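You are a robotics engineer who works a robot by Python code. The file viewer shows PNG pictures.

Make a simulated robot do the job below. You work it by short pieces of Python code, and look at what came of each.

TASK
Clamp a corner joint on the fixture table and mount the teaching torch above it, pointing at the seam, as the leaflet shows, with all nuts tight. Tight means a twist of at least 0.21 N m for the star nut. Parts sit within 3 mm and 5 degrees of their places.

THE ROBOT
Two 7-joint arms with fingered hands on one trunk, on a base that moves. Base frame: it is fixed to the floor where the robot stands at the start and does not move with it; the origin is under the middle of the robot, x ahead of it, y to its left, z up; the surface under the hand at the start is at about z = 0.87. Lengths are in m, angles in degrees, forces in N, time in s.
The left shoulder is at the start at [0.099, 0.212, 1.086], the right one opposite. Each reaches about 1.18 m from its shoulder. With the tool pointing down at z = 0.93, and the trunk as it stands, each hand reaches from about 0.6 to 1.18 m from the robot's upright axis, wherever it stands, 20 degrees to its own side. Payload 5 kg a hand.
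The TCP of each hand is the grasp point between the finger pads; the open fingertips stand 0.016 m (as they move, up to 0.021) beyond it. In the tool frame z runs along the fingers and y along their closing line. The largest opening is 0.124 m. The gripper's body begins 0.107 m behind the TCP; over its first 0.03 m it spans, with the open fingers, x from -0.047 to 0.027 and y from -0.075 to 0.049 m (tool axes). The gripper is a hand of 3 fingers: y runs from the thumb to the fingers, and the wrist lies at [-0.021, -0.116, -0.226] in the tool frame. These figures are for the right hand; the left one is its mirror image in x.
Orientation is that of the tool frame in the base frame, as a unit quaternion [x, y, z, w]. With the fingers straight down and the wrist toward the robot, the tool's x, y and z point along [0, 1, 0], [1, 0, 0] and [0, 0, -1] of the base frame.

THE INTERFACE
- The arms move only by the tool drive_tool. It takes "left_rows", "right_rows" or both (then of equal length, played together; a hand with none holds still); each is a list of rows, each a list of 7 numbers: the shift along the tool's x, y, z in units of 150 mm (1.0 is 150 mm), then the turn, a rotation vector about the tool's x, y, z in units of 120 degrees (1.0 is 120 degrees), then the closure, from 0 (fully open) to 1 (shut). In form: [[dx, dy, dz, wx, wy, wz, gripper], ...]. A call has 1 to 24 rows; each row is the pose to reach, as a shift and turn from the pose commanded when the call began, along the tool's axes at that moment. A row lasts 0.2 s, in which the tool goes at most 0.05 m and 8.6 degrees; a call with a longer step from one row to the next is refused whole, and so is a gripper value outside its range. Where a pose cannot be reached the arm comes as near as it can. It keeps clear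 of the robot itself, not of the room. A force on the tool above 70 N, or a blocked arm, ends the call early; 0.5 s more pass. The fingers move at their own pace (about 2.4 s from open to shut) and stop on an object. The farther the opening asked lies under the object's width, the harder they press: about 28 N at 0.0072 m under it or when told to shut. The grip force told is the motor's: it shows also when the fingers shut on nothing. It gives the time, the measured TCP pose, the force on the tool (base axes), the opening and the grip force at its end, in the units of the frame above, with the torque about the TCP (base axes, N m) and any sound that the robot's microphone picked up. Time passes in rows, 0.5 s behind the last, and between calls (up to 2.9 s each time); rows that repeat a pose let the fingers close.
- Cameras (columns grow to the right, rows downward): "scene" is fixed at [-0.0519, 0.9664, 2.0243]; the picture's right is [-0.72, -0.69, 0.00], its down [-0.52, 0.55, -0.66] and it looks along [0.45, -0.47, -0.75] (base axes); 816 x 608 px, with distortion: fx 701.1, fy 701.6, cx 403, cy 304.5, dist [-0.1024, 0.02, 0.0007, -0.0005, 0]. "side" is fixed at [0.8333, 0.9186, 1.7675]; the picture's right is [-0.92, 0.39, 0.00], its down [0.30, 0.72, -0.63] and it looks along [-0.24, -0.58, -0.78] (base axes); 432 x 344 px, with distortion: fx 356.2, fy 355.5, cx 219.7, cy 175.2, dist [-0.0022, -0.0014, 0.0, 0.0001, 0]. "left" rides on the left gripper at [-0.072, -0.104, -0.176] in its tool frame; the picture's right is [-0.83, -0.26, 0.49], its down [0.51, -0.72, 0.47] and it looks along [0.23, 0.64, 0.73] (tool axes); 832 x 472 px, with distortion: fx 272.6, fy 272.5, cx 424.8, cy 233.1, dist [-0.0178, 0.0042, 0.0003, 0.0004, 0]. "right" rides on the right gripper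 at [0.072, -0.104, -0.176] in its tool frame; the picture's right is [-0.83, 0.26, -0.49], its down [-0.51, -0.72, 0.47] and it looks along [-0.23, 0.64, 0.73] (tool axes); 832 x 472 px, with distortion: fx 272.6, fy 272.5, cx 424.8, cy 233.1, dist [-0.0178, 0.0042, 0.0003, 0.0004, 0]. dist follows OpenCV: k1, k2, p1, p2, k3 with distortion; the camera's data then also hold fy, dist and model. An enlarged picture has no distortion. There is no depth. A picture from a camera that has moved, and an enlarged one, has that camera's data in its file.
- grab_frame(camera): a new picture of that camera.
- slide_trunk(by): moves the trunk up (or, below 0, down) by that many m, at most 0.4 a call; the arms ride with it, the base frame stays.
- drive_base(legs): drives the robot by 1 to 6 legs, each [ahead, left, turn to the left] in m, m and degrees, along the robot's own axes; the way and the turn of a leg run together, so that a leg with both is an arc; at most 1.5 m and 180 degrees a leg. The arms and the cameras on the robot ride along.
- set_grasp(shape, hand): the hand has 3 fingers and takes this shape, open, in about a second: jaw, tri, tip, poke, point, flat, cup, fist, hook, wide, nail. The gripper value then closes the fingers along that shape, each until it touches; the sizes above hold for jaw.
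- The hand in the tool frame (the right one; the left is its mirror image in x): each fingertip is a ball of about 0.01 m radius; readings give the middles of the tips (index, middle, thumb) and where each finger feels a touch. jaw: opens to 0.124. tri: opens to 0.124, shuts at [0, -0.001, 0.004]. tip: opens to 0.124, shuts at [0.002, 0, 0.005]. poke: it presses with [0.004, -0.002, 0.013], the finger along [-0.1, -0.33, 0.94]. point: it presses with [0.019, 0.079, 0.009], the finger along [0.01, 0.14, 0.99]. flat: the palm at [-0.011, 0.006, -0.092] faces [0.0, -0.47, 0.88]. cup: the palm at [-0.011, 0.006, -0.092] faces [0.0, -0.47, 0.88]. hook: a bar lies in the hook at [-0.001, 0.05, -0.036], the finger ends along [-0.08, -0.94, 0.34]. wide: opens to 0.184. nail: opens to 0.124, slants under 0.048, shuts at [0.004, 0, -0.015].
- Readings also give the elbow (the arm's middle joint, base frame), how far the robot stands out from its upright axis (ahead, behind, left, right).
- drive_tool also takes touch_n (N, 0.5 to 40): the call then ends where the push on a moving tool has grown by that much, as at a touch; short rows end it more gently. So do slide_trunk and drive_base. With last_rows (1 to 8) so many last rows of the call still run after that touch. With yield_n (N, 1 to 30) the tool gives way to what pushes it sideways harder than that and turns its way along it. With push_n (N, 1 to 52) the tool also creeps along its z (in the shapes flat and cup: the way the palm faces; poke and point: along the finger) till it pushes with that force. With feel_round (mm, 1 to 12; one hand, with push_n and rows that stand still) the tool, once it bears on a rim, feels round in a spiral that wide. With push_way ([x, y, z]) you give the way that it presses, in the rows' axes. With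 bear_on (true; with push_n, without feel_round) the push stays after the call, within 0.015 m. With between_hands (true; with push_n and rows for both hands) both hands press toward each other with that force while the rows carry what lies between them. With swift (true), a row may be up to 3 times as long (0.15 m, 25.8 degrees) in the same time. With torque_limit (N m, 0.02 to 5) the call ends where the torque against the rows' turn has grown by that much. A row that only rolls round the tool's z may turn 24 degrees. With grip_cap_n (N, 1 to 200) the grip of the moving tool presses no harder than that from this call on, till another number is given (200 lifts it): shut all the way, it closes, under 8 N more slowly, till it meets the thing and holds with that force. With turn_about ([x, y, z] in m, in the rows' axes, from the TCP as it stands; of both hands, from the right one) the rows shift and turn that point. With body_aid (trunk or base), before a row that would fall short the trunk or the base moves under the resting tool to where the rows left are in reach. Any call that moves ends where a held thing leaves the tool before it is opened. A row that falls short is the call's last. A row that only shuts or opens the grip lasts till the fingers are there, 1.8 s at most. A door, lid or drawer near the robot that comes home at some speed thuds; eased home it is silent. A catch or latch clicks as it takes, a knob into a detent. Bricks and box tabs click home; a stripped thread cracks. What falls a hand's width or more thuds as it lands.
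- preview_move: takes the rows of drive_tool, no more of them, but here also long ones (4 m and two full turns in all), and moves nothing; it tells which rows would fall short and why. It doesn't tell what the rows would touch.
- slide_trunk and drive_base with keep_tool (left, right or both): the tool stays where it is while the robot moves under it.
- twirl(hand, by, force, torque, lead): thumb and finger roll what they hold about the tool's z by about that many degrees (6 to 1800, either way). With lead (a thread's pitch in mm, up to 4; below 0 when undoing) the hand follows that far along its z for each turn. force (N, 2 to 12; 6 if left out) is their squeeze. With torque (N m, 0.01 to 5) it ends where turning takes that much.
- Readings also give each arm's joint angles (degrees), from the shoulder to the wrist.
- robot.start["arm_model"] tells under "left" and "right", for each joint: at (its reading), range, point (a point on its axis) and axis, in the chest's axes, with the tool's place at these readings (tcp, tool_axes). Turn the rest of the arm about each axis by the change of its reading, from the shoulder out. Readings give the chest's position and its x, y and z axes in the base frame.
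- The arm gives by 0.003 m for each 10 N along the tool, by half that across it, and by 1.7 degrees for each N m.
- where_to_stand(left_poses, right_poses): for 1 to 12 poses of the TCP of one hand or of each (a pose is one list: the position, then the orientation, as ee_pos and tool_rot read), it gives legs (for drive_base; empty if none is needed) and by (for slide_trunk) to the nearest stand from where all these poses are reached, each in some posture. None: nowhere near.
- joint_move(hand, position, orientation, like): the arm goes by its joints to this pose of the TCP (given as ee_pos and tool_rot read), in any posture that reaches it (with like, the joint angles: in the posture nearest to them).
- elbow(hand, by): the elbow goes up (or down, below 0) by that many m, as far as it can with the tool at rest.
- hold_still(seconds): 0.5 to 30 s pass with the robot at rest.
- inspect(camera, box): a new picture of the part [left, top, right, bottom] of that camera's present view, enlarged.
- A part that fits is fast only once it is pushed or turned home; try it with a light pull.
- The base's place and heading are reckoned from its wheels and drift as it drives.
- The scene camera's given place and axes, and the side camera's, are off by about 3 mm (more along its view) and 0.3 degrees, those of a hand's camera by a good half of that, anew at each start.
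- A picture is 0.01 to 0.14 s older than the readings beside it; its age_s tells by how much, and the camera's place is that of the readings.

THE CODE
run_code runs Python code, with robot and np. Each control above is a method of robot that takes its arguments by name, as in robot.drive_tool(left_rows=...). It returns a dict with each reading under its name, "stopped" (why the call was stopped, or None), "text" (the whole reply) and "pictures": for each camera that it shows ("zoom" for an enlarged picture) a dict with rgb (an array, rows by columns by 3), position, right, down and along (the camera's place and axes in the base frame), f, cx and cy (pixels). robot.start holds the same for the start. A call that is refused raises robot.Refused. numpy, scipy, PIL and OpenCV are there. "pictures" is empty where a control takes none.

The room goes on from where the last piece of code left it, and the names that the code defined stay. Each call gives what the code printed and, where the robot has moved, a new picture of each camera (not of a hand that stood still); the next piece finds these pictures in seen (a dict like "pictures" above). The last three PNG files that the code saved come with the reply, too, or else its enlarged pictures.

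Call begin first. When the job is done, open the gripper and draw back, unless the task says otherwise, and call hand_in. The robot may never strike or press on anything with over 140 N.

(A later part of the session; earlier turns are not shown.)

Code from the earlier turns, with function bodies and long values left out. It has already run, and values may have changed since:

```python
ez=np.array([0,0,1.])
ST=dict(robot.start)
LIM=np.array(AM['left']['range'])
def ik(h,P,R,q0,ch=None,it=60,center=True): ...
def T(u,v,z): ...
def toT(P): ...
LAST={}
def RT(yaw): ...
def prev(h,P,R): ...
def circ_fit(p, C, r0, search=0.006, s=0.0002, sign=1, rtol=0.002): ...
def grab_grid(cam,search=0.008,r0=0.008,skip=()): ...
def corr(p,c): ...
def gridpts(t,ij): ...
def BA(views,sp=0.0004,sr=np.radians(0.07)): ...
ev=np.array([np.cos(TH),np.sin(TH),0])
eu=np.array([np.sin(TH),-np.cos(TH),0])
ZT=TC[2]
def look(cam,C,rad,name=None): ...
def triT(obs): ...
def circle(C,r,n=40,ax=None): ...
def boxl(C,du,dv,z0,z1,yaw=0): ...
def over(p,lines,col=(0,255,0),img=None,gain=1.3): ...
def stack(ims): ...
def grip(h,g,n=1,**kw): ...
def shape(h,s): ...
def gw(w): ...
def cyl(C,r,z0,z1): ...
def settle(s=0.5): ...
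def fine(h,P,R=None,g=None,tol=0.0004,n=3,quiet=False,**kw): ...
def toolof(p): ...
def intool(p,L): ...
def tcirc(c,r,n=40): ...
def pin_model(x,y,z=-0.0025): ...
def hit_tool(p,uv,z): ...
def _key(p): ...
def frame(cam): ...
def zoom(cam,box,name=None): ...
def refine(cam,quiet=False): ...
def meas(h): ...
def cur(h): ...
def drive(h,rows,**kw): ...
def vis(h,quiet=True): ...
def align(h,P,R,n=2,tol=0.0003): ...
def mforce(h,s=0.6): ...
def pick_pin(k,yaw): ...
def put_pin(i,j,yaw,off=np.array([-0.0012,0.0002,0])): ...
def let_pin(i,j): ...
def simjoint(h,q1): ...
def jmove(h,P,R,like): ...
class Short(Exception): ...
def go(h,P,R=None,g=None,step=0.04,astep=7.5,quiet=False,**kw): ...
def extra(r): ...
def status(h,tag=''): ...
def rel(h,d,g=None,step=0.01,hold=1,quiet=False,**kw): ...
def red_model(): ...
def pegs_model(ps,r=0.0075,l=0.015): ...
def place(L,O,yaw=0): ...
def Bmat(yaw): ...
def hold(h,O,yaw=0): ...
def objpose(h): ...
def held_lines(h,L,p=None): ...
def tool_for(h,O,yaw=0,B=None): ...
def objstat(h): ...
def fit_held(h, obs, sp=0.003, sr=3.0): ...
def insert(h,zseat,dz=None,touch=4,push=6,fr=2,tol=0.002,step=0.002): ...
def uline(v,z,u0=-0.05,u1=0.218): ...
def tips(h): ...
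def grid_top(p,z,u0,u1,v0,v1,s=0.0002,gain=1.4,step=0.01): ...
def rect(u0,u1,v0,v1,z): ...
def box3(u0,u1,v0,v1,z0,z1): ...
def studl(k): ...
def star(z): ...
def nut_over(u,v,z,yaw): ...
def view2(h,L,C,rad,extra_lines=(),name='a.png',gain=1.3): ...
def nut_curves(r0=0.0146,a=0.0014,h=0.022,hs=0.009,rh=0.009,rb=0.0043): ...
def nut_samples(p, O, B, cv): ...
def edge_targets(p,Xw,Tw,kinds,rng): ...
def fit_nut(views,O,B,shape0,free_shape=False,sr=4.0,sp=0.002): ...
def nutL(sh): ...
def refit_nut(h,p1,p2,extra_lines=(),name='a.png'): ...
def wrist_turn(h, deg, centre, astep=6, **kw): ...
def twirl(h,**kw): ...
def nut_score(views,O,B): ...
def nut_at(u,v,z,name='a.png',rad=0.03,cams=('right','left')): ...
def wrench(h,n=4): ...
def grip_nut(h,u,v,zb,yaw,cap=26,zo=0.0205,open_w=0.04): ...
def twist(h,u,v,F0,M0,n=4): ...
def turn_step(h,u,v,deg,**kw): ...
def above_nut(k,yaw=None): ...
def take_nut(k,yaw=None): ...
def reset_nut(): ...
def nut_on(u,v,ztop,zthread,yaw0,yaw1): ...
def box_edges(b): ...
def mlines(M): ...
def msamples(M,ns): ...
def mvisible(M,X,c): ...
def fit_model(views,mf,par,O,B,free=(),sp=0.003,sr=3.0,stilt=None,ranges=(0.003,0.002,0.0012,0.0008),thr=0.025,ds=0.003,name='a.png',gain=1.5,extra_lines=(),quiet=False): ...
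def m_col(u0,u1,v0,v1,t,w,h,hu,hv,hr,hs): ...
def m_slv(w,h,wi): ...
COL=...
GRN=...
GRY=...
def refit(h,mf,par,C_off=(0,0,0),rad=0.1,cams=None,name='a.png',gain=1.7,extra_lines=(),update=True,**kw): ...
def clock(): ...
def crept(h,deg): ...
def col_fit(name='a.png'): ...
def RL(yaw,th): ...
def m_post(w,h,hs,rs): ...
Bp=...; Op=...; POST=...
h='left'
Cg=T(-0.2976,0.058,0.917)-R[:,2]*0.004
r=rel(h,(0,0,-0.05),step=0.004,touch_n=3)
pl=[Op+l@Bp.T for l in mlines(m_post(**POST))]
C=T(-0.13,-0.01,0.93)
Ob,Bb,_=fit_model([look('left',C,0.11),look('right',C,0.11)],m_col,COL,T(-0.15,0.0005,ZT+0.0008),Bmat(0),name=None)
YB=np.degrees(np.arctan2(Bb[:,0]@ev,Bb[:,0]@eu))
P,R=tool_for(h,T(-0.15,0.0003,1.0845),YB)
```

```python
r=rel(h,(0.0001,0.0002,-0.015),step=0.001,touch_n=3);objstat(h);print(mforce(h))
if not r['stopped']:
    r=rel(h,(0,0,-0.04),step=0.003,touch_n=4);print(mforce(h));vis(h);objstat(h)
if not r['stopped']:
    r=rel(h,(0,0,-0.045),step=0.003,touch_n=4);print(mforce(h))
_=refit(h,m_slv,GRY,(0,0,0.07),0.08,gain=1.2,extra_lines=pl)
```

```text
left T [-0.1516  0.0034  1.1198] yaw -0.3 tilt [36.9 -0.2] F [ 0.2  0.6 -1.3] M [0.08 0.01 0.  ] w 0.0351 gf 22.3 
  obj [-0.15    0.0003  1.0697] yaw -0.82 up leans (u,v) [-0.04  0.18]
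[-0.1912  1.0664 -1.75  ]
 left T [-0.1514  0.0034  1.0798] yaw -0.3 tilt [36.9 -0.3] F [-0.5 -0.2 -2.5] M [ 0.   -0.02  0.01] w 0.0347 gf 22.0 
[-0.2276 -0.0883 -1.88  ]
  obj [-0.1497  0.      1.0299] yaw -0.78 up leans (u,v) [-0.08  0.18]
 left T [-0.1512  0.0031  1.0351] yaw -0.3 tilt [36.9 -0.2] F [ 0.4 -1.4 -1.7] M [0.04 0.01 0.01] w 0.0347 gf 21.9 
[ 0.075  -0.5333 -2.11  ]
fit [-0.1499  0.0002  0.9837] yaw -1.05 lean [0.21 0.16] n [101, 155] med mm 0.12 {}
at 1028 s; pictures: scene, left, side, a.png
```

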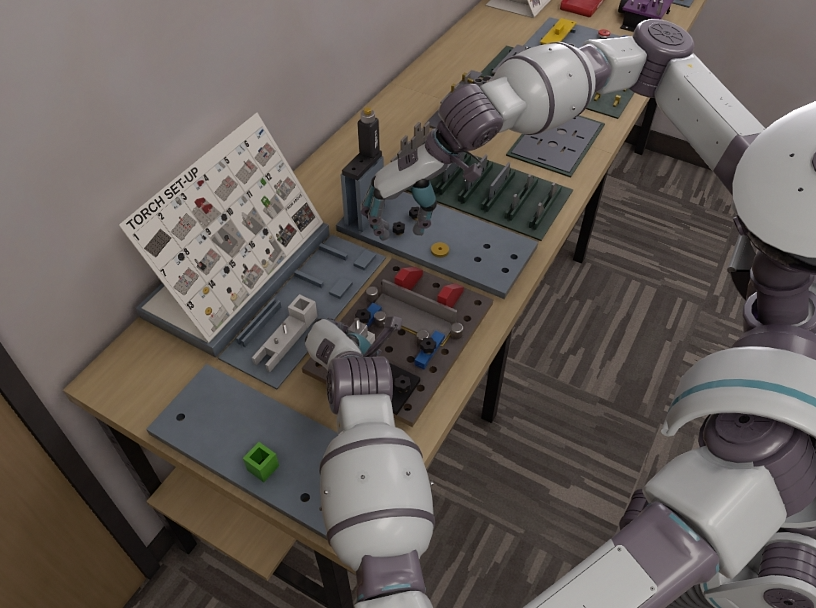

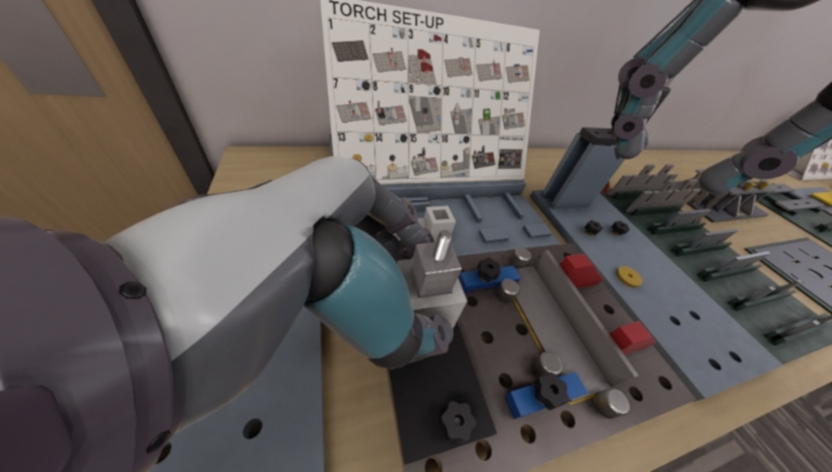

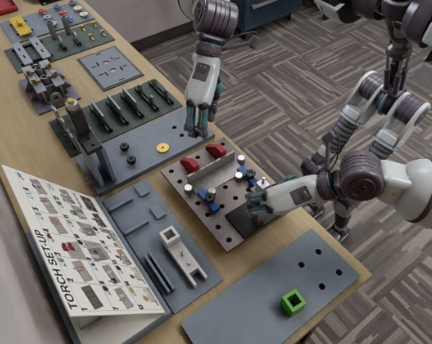

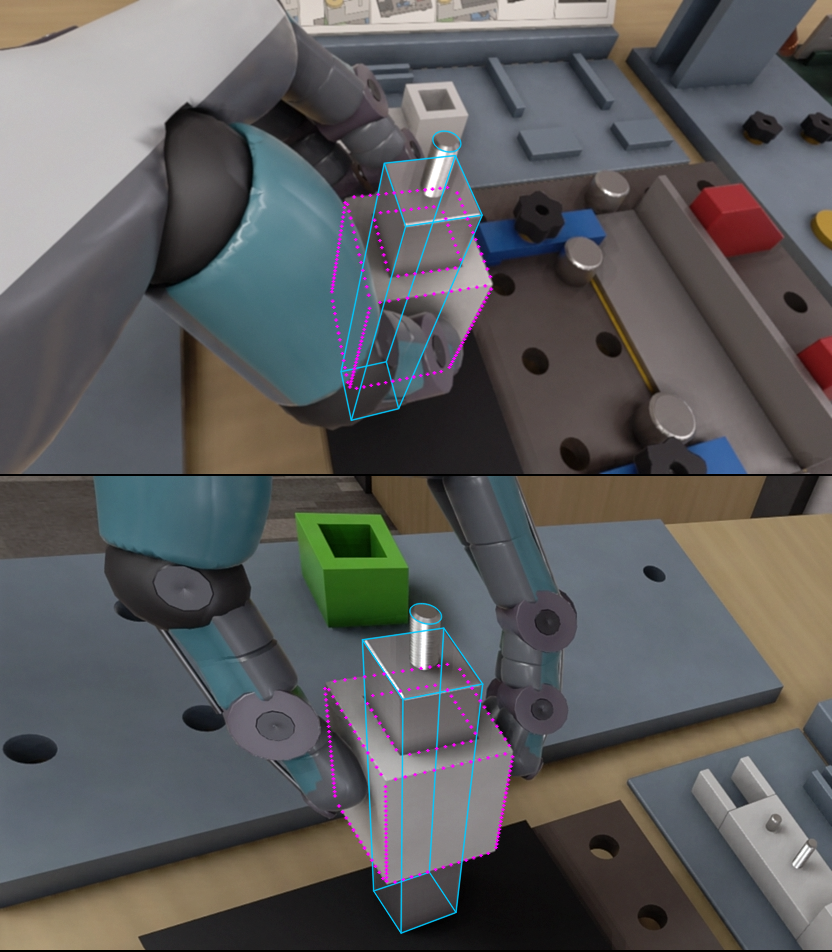

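```python
r=rel(h,(0,0,-0.055),step=0.003,touch_n=4);print(mforce(h));vis(h);objstat(h)
if not r['stopped']:
    r=rel(h,(0,0,-0.013),step=0.001,touch_n=4);print(mforce(h))
_=refit(h,m_slv,GRY,(0,0,0.09),0.1,gain=1.2,extra_lines=pl)
```

```text
left T [-0.1509  0.0033  0.9795] yaw -0.3 tilt [36.9 -0.2] F [-0.8 -0.8 -2. ] M [0.03 0.   0.  ] w 0.0338 gf 22.3 
[-1.2782 -0.0053 -1.95  ]
  obj [-0.1502  0.0003  0.9292] yaw -1.04 up leans (u,v) [0.25 0.17]
 left T [-0.1512  0.0034  0.9671] yaw -0.3 tilt [36.9 -0.2] F [ 0.5 -0.1  1.9] M [ 0.05 -0.05 -0.02] w 0.0338 gf 22.5 
[-0.131  -0.5754  2.37  ]
fit [-0.1493  0.0001  0.9181] yaw -0.62 lean [-0.04 -0.11] n [109, 150] med mm 0.16 {}
at 1036 s; pictures: scene, left, side, a.png
```

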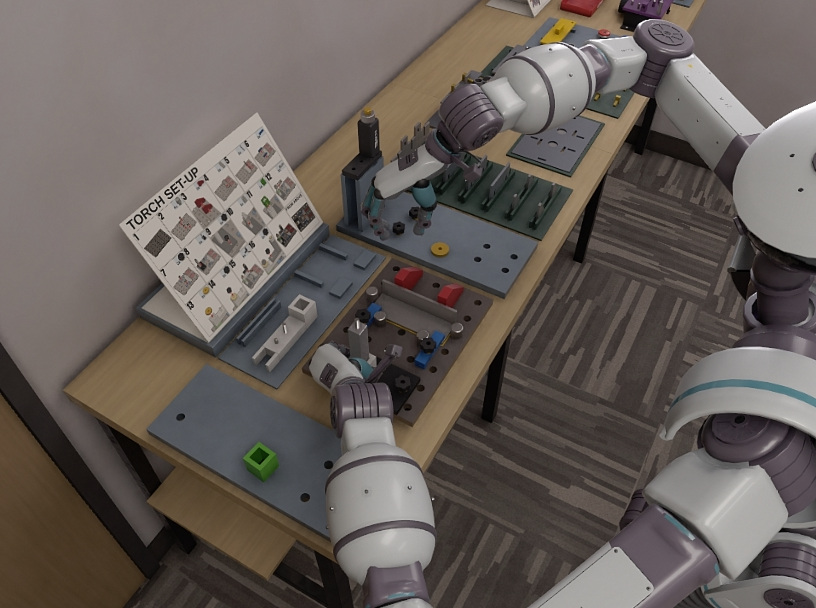

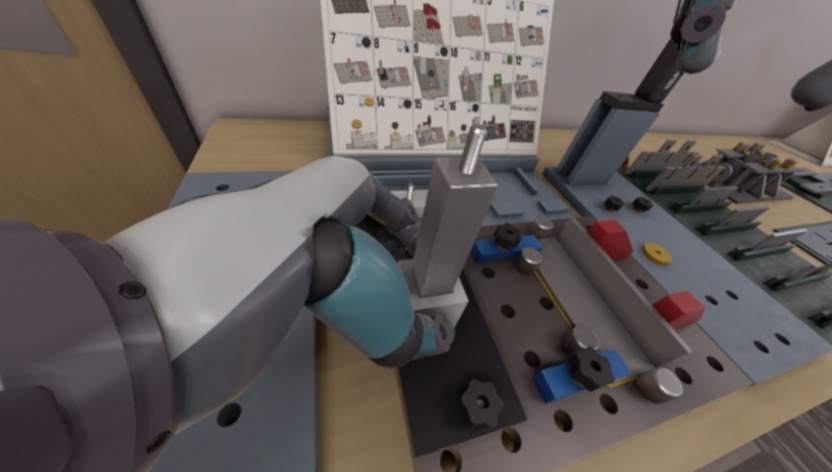

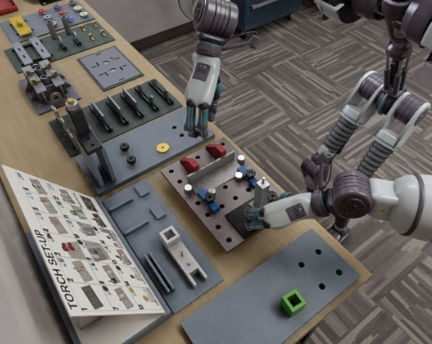

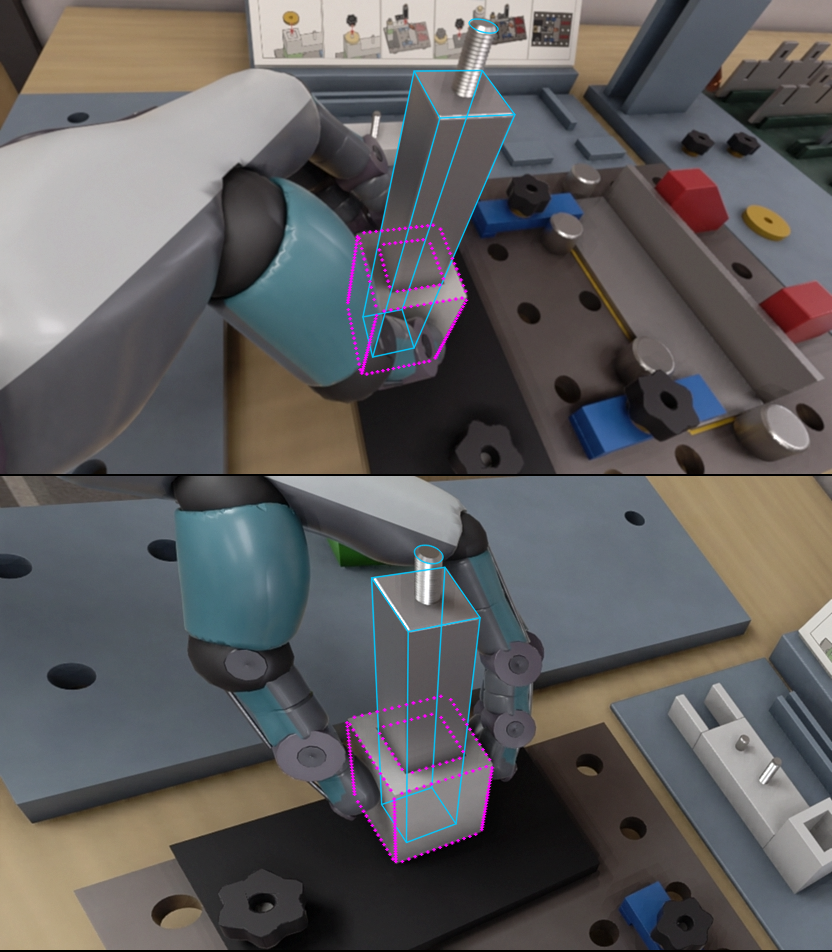

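```python
grip(h,gw(0.064),3);status(h)
r=rel(h,(-0.05,0,0.04),step=0.005,touch_n=3);assert not r['stopped']
R=RL(-5.86,40);Cg=T(-0.3755,0.0750,0.8975)-R[:,2]*0.004+R[:,1]*0.0015
go(h,Cg+ez*0.10,R,g=gw(0.072))
go(h,Cg+ez*0.05,R,step=0.02);align(h,Cg+ez*0.05,R)
r=rel(h,(0,0,-0.05),step=0.004,touch_n=3)
assert not r['stopped']
grip(h,1.0,4,grip_cap_n=18);status(h);print(ST['left_fingertips'],LAST['r'].get('left_touch'))
hold(h,T(-0.3755,0.0748,0.8692),-5.86)
rel(h,(0,0,0.01),step=0.003);print(mforce(h))
rel(h,(0,0,0.06),step=0.01)
_=refit(h,m_slv,GRN,(0,0,0.022),0.05,gain=1.4,ranges=(0.004,0.003,0.002,0.0012,0.0008))
```

```text
left T [-0.1515  0.0033  0.9686] yaw -0.3 tilt [36.9 -0.2] F [-0.5  0.2  0.3] M [-0.01  0.02  0.02] w 0.0621 gf 0.1 
 left T [-0.2014  0.0031  1.0083] yaw -0.3 tilt [36.9 -0.2] F [ 0.2 -1.4 -0.4] M [ 0.02 -0.03 -0.04] w 0.0624 gf 0.1 
 left T [-0.3779  0.0769  0.9996] yaw -5.8 tilt [36.7 -3.7] F [ 0.4 -0.1 -0.3] M [0.03 0.   0.02] w 0.0704 gf 0.1 
 left T [-0.3779  0.077   0.9502] yaw -5.8 tilt [36.7 -3.7] F [ 0.5 -0.2  0.7] M [-0.01 -0.06  0.03] w 0.0704 gf 0.0 
aligned left T [-0.3778  0.0762  0.9501] yaw -5.7 tilt [36.7 -3.5] F [-0.   0.7 -0.3] M [ 0.01 -0.02  0.01] w 0.0704 gf 0.0 
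 left T [-0.3778  0.0763  0.9004] yaw -5.7 tilt [36.7 -3.5] F [0.3 0.9 0. ] M [ 0.05  0.02 -0.02] w 0.0704 gf 0.0 
 left T [-0.3778  0.0763  0.9004] yaw -5.7 tilt [36.7 -3.5] F [ 0.6 -0.4  0.1] M [-0.03 -0.   -0.01] w 0.0367 gf 18.5 
[[-0.012, 0.0261, 0.0047], [0.012, 0.0266, 0.0047], [0.0, -0.0307, 0.0032]] [[-0.0119, 0.0191, 0.0048], [0.0118, 0.019, 0.005], [0.0004, -0.0226, 0.0039]]
 left T [-0.3778  0.0763  0.9104] yaw -5.7 tilt [36.7 -3.5] F [ 0.3  0.1 -1. ] M [ 0.01  0.02 -0.03] w 0.0363 gf 17.5 
[-0.2158 -0.5854 -1.69  ]
 left T [-0.3777  0.0764  0.9706] yaw -5.7 tilt [36.7 -3.5] F [ 0.  -0.7 -0.9] M [-0.05 -0.02  0.02] w 0.0364 gf 18.1 
fit [-0.375   0.0743  0.94  ] yaw -5.82 lean [ 0.29 -0.59] n [102, 151] med mm 0.05 {}
at 1055 s; pictures: scene, left, side, a.png
```

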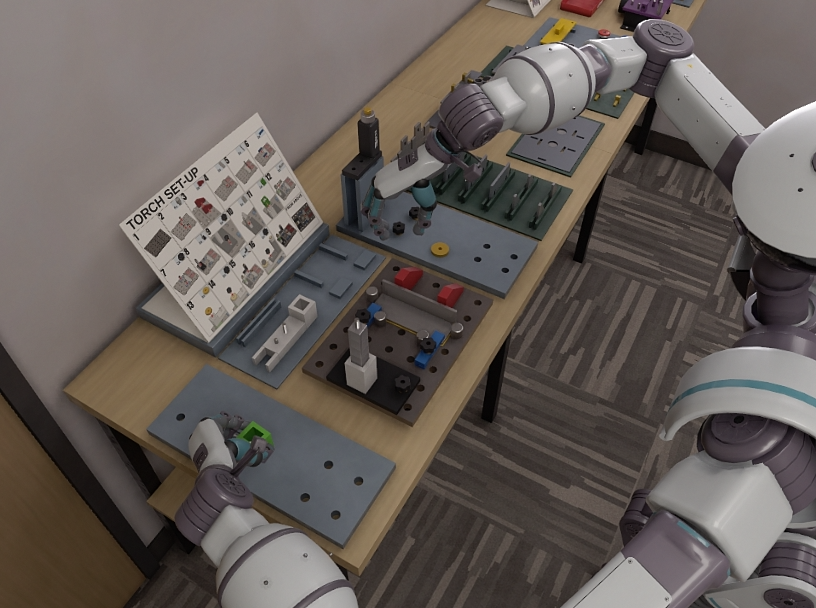

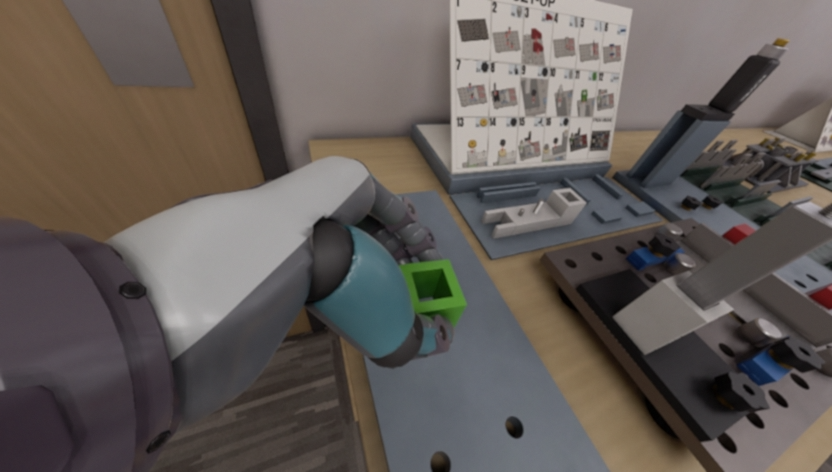

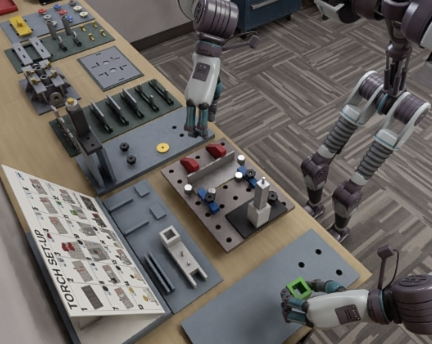

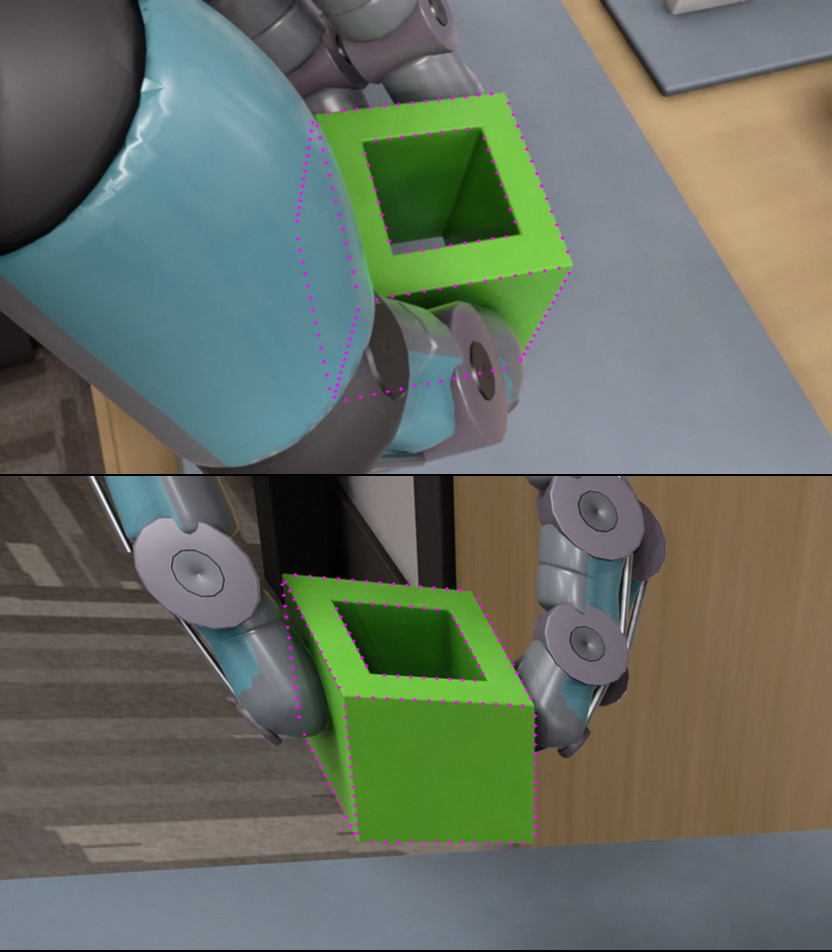

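```python
P,R=tool_for(h,T(-0.32,0.05,1.12),YB);go(h,P,R,step=0.03)
P,R=tool_for(h,T(-0.15,0.0003,1.117),YB);go(h,P,R,step=0.02)
_=refit(h,m_slv,GRN,(0,0,0.01),0.06,gain=1.3,extra_lines=pl)
P,R=tool_for(h,T(-0.15,0.0003,1.0855),YB);go(h,P,R,step=0.005,touch_n=3)
O,B,_=refit(h,m_slv,GRN,(0,0,0.01),0.06,gain=1.3,extra_lines=pl)
P,R=tool_for(h,T(-0.15,0.0003,1.0845),YB);go(h,P,R,step=0.002,quiet=True)
O,B,_=refit(h,m_slv,GRN,(0,0,0.01),0.06,gain=1.3,extra_lines=pl)
d=np.array([-0.15,0.0003])-toT(O)[:2]
r=rel(h,(d[0],d[1],-0.015),step=0.001,touch_n=3);objstat(h);print(mforce(h))
if not r['stopped']:
    r=rel(h,(0,0,-0.07),step=0.0035,touch_n=4);print(mforce(h));vis(h);objstat(h)
if not r['stopped']:
    r=rel(h,(0,0,-0.013),step=0.001,touch_n=4);print(mforce(h))
_=refit(h,m_slv,GRN,(0,0,0.04),0.09,gain=1.3,extra_lines=pl)
```

```text
left T [-0.3226  0.0531  1.1507] yaw -0.5 tilt [37.1 -0.6] F [ 0.2  0.9 -1.4] M [-0.03  0.01  0.01] w 0.0353 gf 17.9 
 left T [-0.1525  0.0027  1.1486] yaw -0.5 tilt [37.1 -0.7] F [ 0.9 -0.6 -2.3] M [-0.01 -0.01 -0.01] w 0.0353 gf 18.0 
fit [-0.1492 -0.0008  1.1177] yaw -0.12 lean [-0.43  1.29] n [97, 147] med mm 0.05 {}
 left T [-0.1529  0.0034  1.1165] yaw -0.9 tilt [36.9 -0.1] F [-0.7 -1.  -0.5] M [-0.04  0.04 -0.02] w 0.0350 gf 17.6 
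fit [-0.1515  0.0016  1.0852] yaw -0.52 lean [-0.07 -0.36] n [98, 146] med mm 0.05 {}
fit [-0.1495 -0.      1.0844] yaw -0.78 lean [0.04 0.05] n [99, 144] med mm 0.10 {}
 left T [-0.1526  0.0032  1.1008] yaw -0.6 tilt [36.8 -0.2] F [-0.1  1.2 -0.7] M [0.09 0.01 0.02] w 0.0347 gf 18.2 
  obj [-0.1499  0.0003  1.0694] yaw -0.78 up leans (u,v) [0.04 0.05]
[ 0.0124  1.0987 -0.99  ]
 left T [-0.1524  0.0033  1.0307] yaw -0.6 tilt [36.8 -0.2] F [-1.4 -0.4 -0.6] M [-0.03  0.04 -0.02] w 0.0347 gf 17.6 
[-0.1665 -0.2166 -1.14  ]
  obj [-0.1501  0.0003  0.9997] yaw -0.77 up leans (u,v) [0.12 0.04]
 left T [-0.1527  0.0032  1.0181] yaw -0.6 tilt [36.8 -0.2] F [ 0.6 -0.5  2.8] M [ 0.05 -0.    0.03] w 0.0347 gf 18.1 
[-0.1145  0.1208  2.69  ]
fit [-0.1498  0.0005  0.9878] yaw -0.57 lean [ 0.19 -0.36] n [80, 124] med mm 0.12 {}
at 1075 s; pictures: scene, left, side, a.png
```

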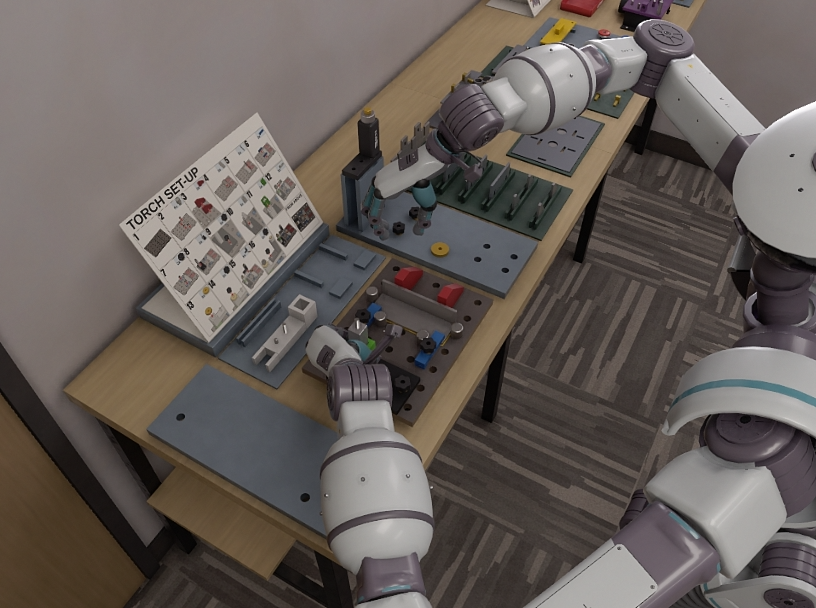

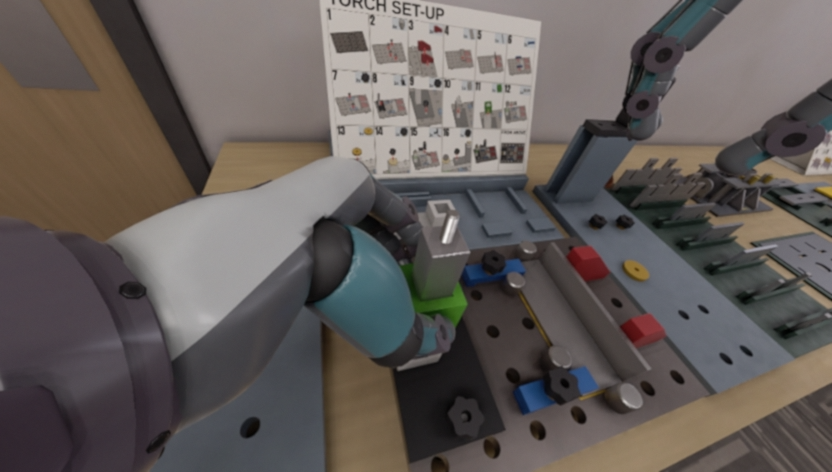

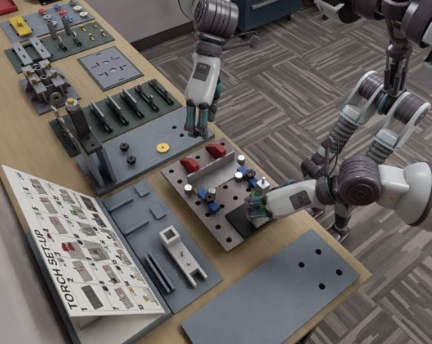

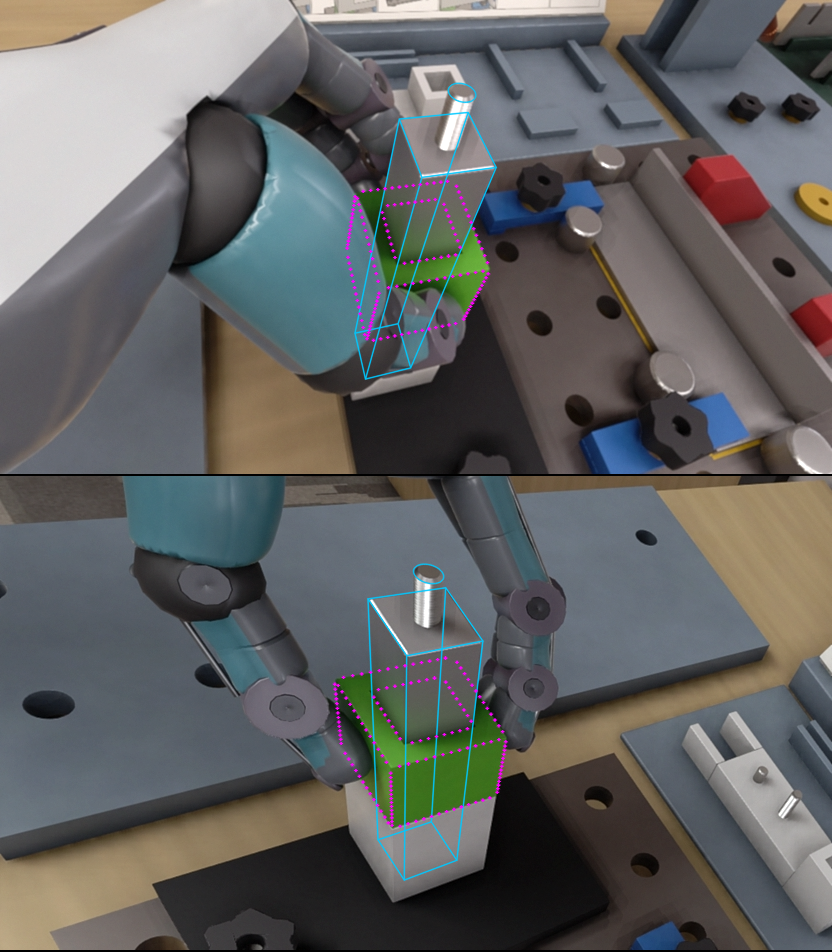

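```python
grip(h,gw(0.064),3);status(h)
r=rel(h,(-0.06,0,0.04),step=0.005,touch_n=3);assert not r['stopped']
go(h,T(-0.30,0.05,1.06),RL(-10,20))
print({hh:[j['range'] for j in robot.start['arm_model'][hh]['joints']] if 'joints' in robot.start['arm_model'][hh] else list(robot.start['arm_model'][hh].keys()) for hh in('left','right')})
```

```text
left T [-0.1526  0.0033  1.019 ] yaw -0.6 tilt [36.8 -0.1] F [ 0.1 -0.6 -0.5] M [0.01 0.01 0.01] w 0.0623 gf 0.0 
 left T [-0.2125  0.0033  1.0589] yaw -0.6 tilt [36.8 -0.1] F [-0.2 -0.1  0. ] M [ 0.05 -0.   -0.04] w 0.0623 gf 0.0 
 left T [-0.2994  0.0503  1.0599] yaw -10.0 tilt [19.3 -3.3] F [ 0.   0.9 -0.4] M [0.03 0.01 0.01] w 0.0623 gf 0.1 
{'left': ['at', 'range', 'point', 'axis', 'slides', 'tcp', 'tool_axes'], 'right': ['at', 'range', 'point', 'axis', 'slides', 'tcp', 'tool_axes']}
at 1081 s; pictures: scene, left, side
```

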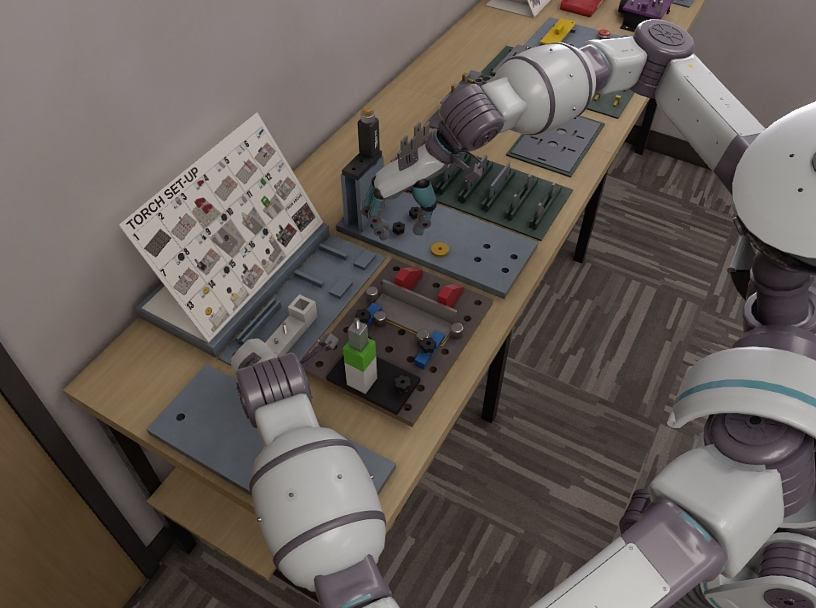

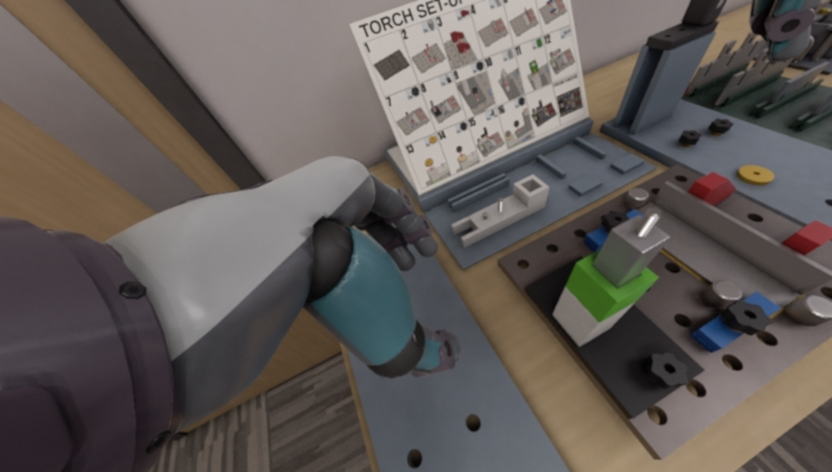

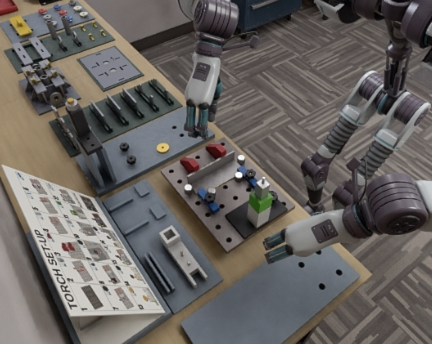

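```python
print(LIM)
def chk(h,P,R,tag=''):
    if np.isscalar(R):R=RT(R)
    q,e,m,pts=ik(h,P,R,ST[h+'_joint angles'])
    print(tag,h,np.round(toT(P),3),'err %.4f margin %.0f'%(e,m),np.round(q),'elbow',np.round(toT(pts[3]),2),'wrist',np.round(toT(pts[5]),2))
for y in(-150,-135,-120,20,35,50,60):
    for th in(0,25,45):chk('left',T(-0.33,0.08,0.89),RL(y,th),'yaw %d tilt %d'%(y,th))
for th in(0,15,30):
    chk('left',T(-0.098,0,1.13),RL(0,th),'mount hi %d'%th);chk('left',T(-0.098,0,1.05),RL(0,th),'mount lo %d'%th)
for y in(-90,-70):chk('left',T(0.35,0.0,0.89),RT(y),'rt %d'%y)
for y in(90,110,120):chk('right',T(0.35,0.0,0.89),RT(y),'rt %d'%y)
chk('right',T(-0.09,0.22,0.875),0)
for y in(150,165,180):
    for th in(0,25,45):chk('right',T(-0.098,0,1.08),RL(y,th),'yaw %d tilt %d'%(y,th))
```

```text
[[ -66.  170.]
 [ -23.  147.]
 [-147.  147.]
 [   2.  144.]
 [-164.  164.]
 [-115.  115.]
 [-172.  172.]]
yaw -150 tilt 0 left [-0.33  0.08  0.89] err 0.0000 margin 10 [  99.   37.  -86.   56.  112. -105. -130.] elbow [-0.48 -0.23  1.2 ] wrist [-0.37  0.19  1.12]
yaw -150 tilt 25 left [-0.33  0.08  0.89] err 0.0000 margin 0 [ 104.   24. -103.   41.  110. -115. -124.] elbow [-0.38 -0.18  1.21] wrist [-0.29  0.24  1.09]
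yaw -150 tilt 45 left [-0.33  0.08  0.89] err 0.0761 margin 0 [ 100.   10. -110.   18.  101. -115. -128.] elbow [-0.26 -0.16  1.17] wrist [-0.23  0.26  1.04]
yaw -135 tilt 0 left [-0.33  0.08  0.89] err 0.0000 margin 15 [  95.   40.  -79.   58.  112. -100. -116.] elbow [-0.5  -0.25  1.18] wrist [-0.4   0.18  1.12]
yaw -135 tilt 25 left [-0.33  0.08  0.89] err 0.0000 margin 1 [ 101.   25.  -95.   36.  112. -114. -113.] elbow [-0.38 -0.18  1.19] wrist [-0.33  0.24  1.09]
yaw -135 tilt 45 left [-0.33  0.08  0.89] err 0.0922 margin 0 [  99.    7. -102.    4.  104. -115. -121.] elbow [-0.23 -0.16  1.16] wrist [-0.28  0.27  1.06]
yaw -120 tilt 0 left [-0.33  0.08  0.89] err 0.0000 margin 21 [  91.   43.  -71.   62.  110.  -94. -103.] elbow [-0.52 -0.27  1.16] wrist [-0.42  0.16  1.12]
yaw -120 tilt 25 left [-0.33  0.08  0.89] err 0.0000 margin 3 [  99.   27.  -87.   36.  114. -112. -100.] elbow [-0.4  -0.19  1.18] wrist [-0.37  0.24  1.09]
yaw -120 tilt 45 left [-0.33  0.08  0.89] err 0.0876 margin 0 [  99.    9.  -89.    2.  103. -115. -108.] elbow [-0.25 -0.16  1.17] wrist [-0.34  0.26  1.06]
yaw 20 tilt 0 left [-0.33  0.08  0.89] err 0.0000 margin 39 [ 82.  57. -71. 105.  38. -73.  72.] elbow [-0.6  -0.37  1.15] wrist [-0.31 -0.04  1.12]
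yaw 20 tilt 25 left [-0.33  0.08  0.89] err 0.0000 margin 39 [ 70.  65. -61. 105.  45. -47.  77.] elbow [-0.63 -0.44  1.14] wrist [-0.4  -0.07  1.09]
yaw 20 tilt 45 left [-0.33  0.08  0.89] err 0.0000 margin 43 [ 61.  67. -57. 101.  54. -24.  77.] elbow [-0.65 -0.48  1.13] wrist [-0.45 -0.09  1.03]
yaw 35 tilt 0 left [-0.33  0.08  0.89] err 0.0000 margin 32 [ 85.  55. -74. 104.  36. -83.  86.] elbow [-0.58 -0.35  1.15] wrist [-0.28 -0.03  1.12]
yaw 35 tilt 25 left [-0.33  0.08  0.89] err 0.0000 margin 36 [ 67.  62. -58. 108.  32. -60.  96.] elbow [-0.62 -0.43  1.12] wrist [-0.36 -0.08  1.09]
yaw 35 tilt 45 left [-0.33  0.08  0.89] err 0.0000 margin 36 [ 49.  63. -42. 108.  27. -39. 104.] elbow [-0.63 -0.49  1.08] wrist [-0.41 -0.11  1.03]
yaw 50 tilt 0 left [-0.33  0.08  0.89] err 0.0000 margin 23 [ 89.  52. -79. 102.  38. -92. 101.] elbow [-0.57 -0.32  1.16] wrist [-0.26 -0.01  1.12]
yaw 50 tilt 25 left [-0.33  0.08  0.89] err 0.0000 margin 34 [ 65.  58. -56. 110.  25. -74. 109.] elbow [-0.6  -0.42  1.1 ] wrist [-0.31 -0.08  1.09]
yaw 50 tilt 45 left [-0.33  0.08  0.89] err 0.0000 margin 32 [ 42.  55. -33. 112.  13. -56. 115.] elbow [-0.6  -0.5   1.02] wrist [-0.35 -0.13  1.03]
yaw 60 tilt 0 left [-0.33  0.08  0.89] err 0.0000 margin 18 [ 93.  49. -83.  99.  41. -97. 110.] elbow [-0.55 -0.3   1.17] wrist [-0.24  0.    1.12]
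yaw 60 tilt 25 left [-0.33  0.08  0.89] err 0.0000 margin 31 [ 65.  54. -54. 110.  21. -84. 116.] elbow [-0.59 -0.4   1.08] wrist [-0.29 -0.08  1.09]
yaw 60 tilt 45 left [-0.33  0.08  0.89] err 0.0000 margin 30 [ 40.  48. -28. 114.   5. -68. 118.] elbow [-0.56 -0.5   0.98] wrist [-0.32 -0.13  1.03]
mount hi 0 left [-0.098 -0.     1.13 ] err 0.0000 margin 24 [115.  46. -83. 120.  60. -86.  74.] elbow [-0.53 -0.26  1.3 ] wrist [-0.12 -0.12  1.36]
mount lo 0 left [-0.098 -0.     1.05 ] err 0.0000 margin 23 [105.  46. -82. 121.  51. -84.  75.] elbow [-0.53 -0.27  1.24] wrist [-0.12 -0.12  1.28]
mount hi 15 left [-0.098 -0.     1.13 ] err 0.0000 margin 22 [104.  52. -72. 122.  61. -77.  75.] elbow [-0.57 -0.3   1.25] wrist [-0.18 -0.12  1.34]
mount lo 15 left [-0.098 -0.     1.05 ] err 0.0000 margin 22 [ 94.  52. -71. 122.  52. -74.  75.] elbow [-0.57 -0.31  1.19] wrist [-0.18 -0.12  1.26]
mount hi 30 left [-0.098 -0.     1.13 ] err 0.0000 margin 22 [ 93.  56. -62. 122.  63. -65.  76.] elbow [-0.59 -0.34  1.2 ] wrist [-0.23 -0.12  1.31]
mount lo 30 left [-0.098 -0.     1.05 ] err 0.0000 margin 22 [ 84.  56. -63. 122.  56. -60.  76.] elbow [-0.59 -0.36  1.16] wrist [-0.23 -0.12  1.23]
rt -90 left [0.35 0.   0.89] err 0.0000 margin 21 [ 90.  -2. -78.  68.  80. -59. -27.] elbow [-0.16 -0.18  1.11] wrist [0.23 0.02 1.12]
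rt -70 left [0.35 0.   0.89] err 0.0000 margin 23 [ 90.   0. -80.  75.  63. -56.   3.] elbow [-0.18 -0.18  1.11] wrist [ 0.23 -0.02  1.12]
rt 90 right [0.35 0.   0.89] err 0.0000 margin 44 [ 83.  61. -69.  87. 112. -71. -74.] elbow [ 0.61 -0.39  1.17] wrist [0.47 0.02 1.12]
rt 110 right [0.35 0.   0.89] err 0.0000 margin 31 [ 87.  56. -72.  81. 114. -84. -91.] elbow [ 0.59 -0.36  1.17] wrist [0.45 0.06 1.12]
rt 120 right [0.35 0.   0.89] err 0.0000 margin 26 [  90.   54.  -75.   78.  115.  -89. -100.] elbow [ 0.58 -0.34  1.17] wrist [0.44 0.08 1.12]
 right [-0.09   0.22   0.875] err 0.0000 margin 35 [ 95.  12. -84.  68.  40. -66.  64.] elbow [ 0.28 -0.17  1.15] wrist [-0.07  0.1   1.1 ]
yaw 150 tilt 0 right [-0.098 -0.     1.08 ] err 0.0000 margin 18 [108.  14. -80.  73. 121. -97. -88.] elbow [ 0.29 -0.15  1.26] wrist [-0.06  0.11  1.31]
yaw 150 tilt 25 right [-0.098 -0.     1.08 ] err 0.0000 margin 32 [ 98.  24. -68.  88. 113. -83. -97.] elbow [ 0.38 -0.19  1.19] wrist [0.03 0.06 1.29]
yaw 150 tilt 45 right [-0.098 -0.     1.08 ] err 0.0000 margin 43 [  87.   29.  -58.   97.  110.  -72. -108.] elbow [ 0.42 -0.23  1.12] wrist [0.08 0.03 1.25]
yaw 165 tilt 0 right [-0.098 -0.     1.08 ] err 0.0000 margin 12 [ 112.   11.  -86.   69.  124. -103. -102.] elbow [ 0.26 -0.15  1.28] wrist [-0.09  0.12  1.31]
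yaw 165 tilt 25 right [-0.098 -0.     1.08 ] err 0.0000 margin 23 [ 100.   21.  -70.   81.  119.  -92. -111.] elbow [ 0.35 -0.17  1.2 ] wrist [0.01 0.09 1.29]
yaw 165 tilt 45 right [-0.098 -0.     1.08 ] err 0.0000 margin 29 [  88.   24.  -56.   88.  116.  -86. -121.] elbow [ 0.38 -0.21  1.12] wrist [0.07 0.07 1.25]
yaw 180 tilt 0 right [-0.098 -0.     1.08 ] err 0.0000 margin 7 [ 115.    8.  -91.   66.  125. -108. -116.] elbow [ 0.24 -0.15  1.3 ] wrist [-0.12  0.12  1.31]
yaw 180 tilt 25 right [-0.098 -0.     1.08 ] err 0.0000 margin 14 [ 104.   17.  -75.   75.  123. -101. -125.] elbow [ 0.32 -0.16  1.23] wrist [-0.02  0.12  1.29]
yaw 180 tilt 45 right [-0.098 -0.     1.08 ] err 0.0000 margin 17 [  92.   20.  -59.   78.  121.  -98. -134.] elbow [ 0.35 -0.19  1.14] wrist [0.05 0.12 1.25]
at 1081 s; pictures: none, as the robot has not moved
```

```python
h='right'
go(h,T(0.05,0.03,1.17),90);print(ST['right_joint angles'])
go(h,T(0.0,0.01,1.17),135);print(ST['right_joint angles'])
prev(h,T(-0.098,0,1.16),RT(179))
```

```text
right T [0.0493 0.0299 1.1699] yaw 90.0 tilt [-0. -0.] F [-1.  -1.1 -0.3] M [ 0.05 -0.01 -0.02] w 0.0421 gf 0.0 
[115.2, 40.1, -80.6, 93.0, 115.0, -71.3, -38.4]
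 right T [0.0001 0.0105 1.1698] yaw 134.9 tilt [0. 0.] F [ 0.3 -0.6  0.3] M [-0.05  0.01 -0.04] w 0.0421 gf 0.2 
[113.7, 26.3, -77.4, 79.7, 124.9, -95.3, -75.6]
every row is in reach
right fingertips at the last pose, as now bent (base frame): [[0.52, 0.403, 1.155], [0.515, 0.427, 1.155], [0.579, 0.429, 1.157]]
at 1085 s; pictures: scene, right, side
```

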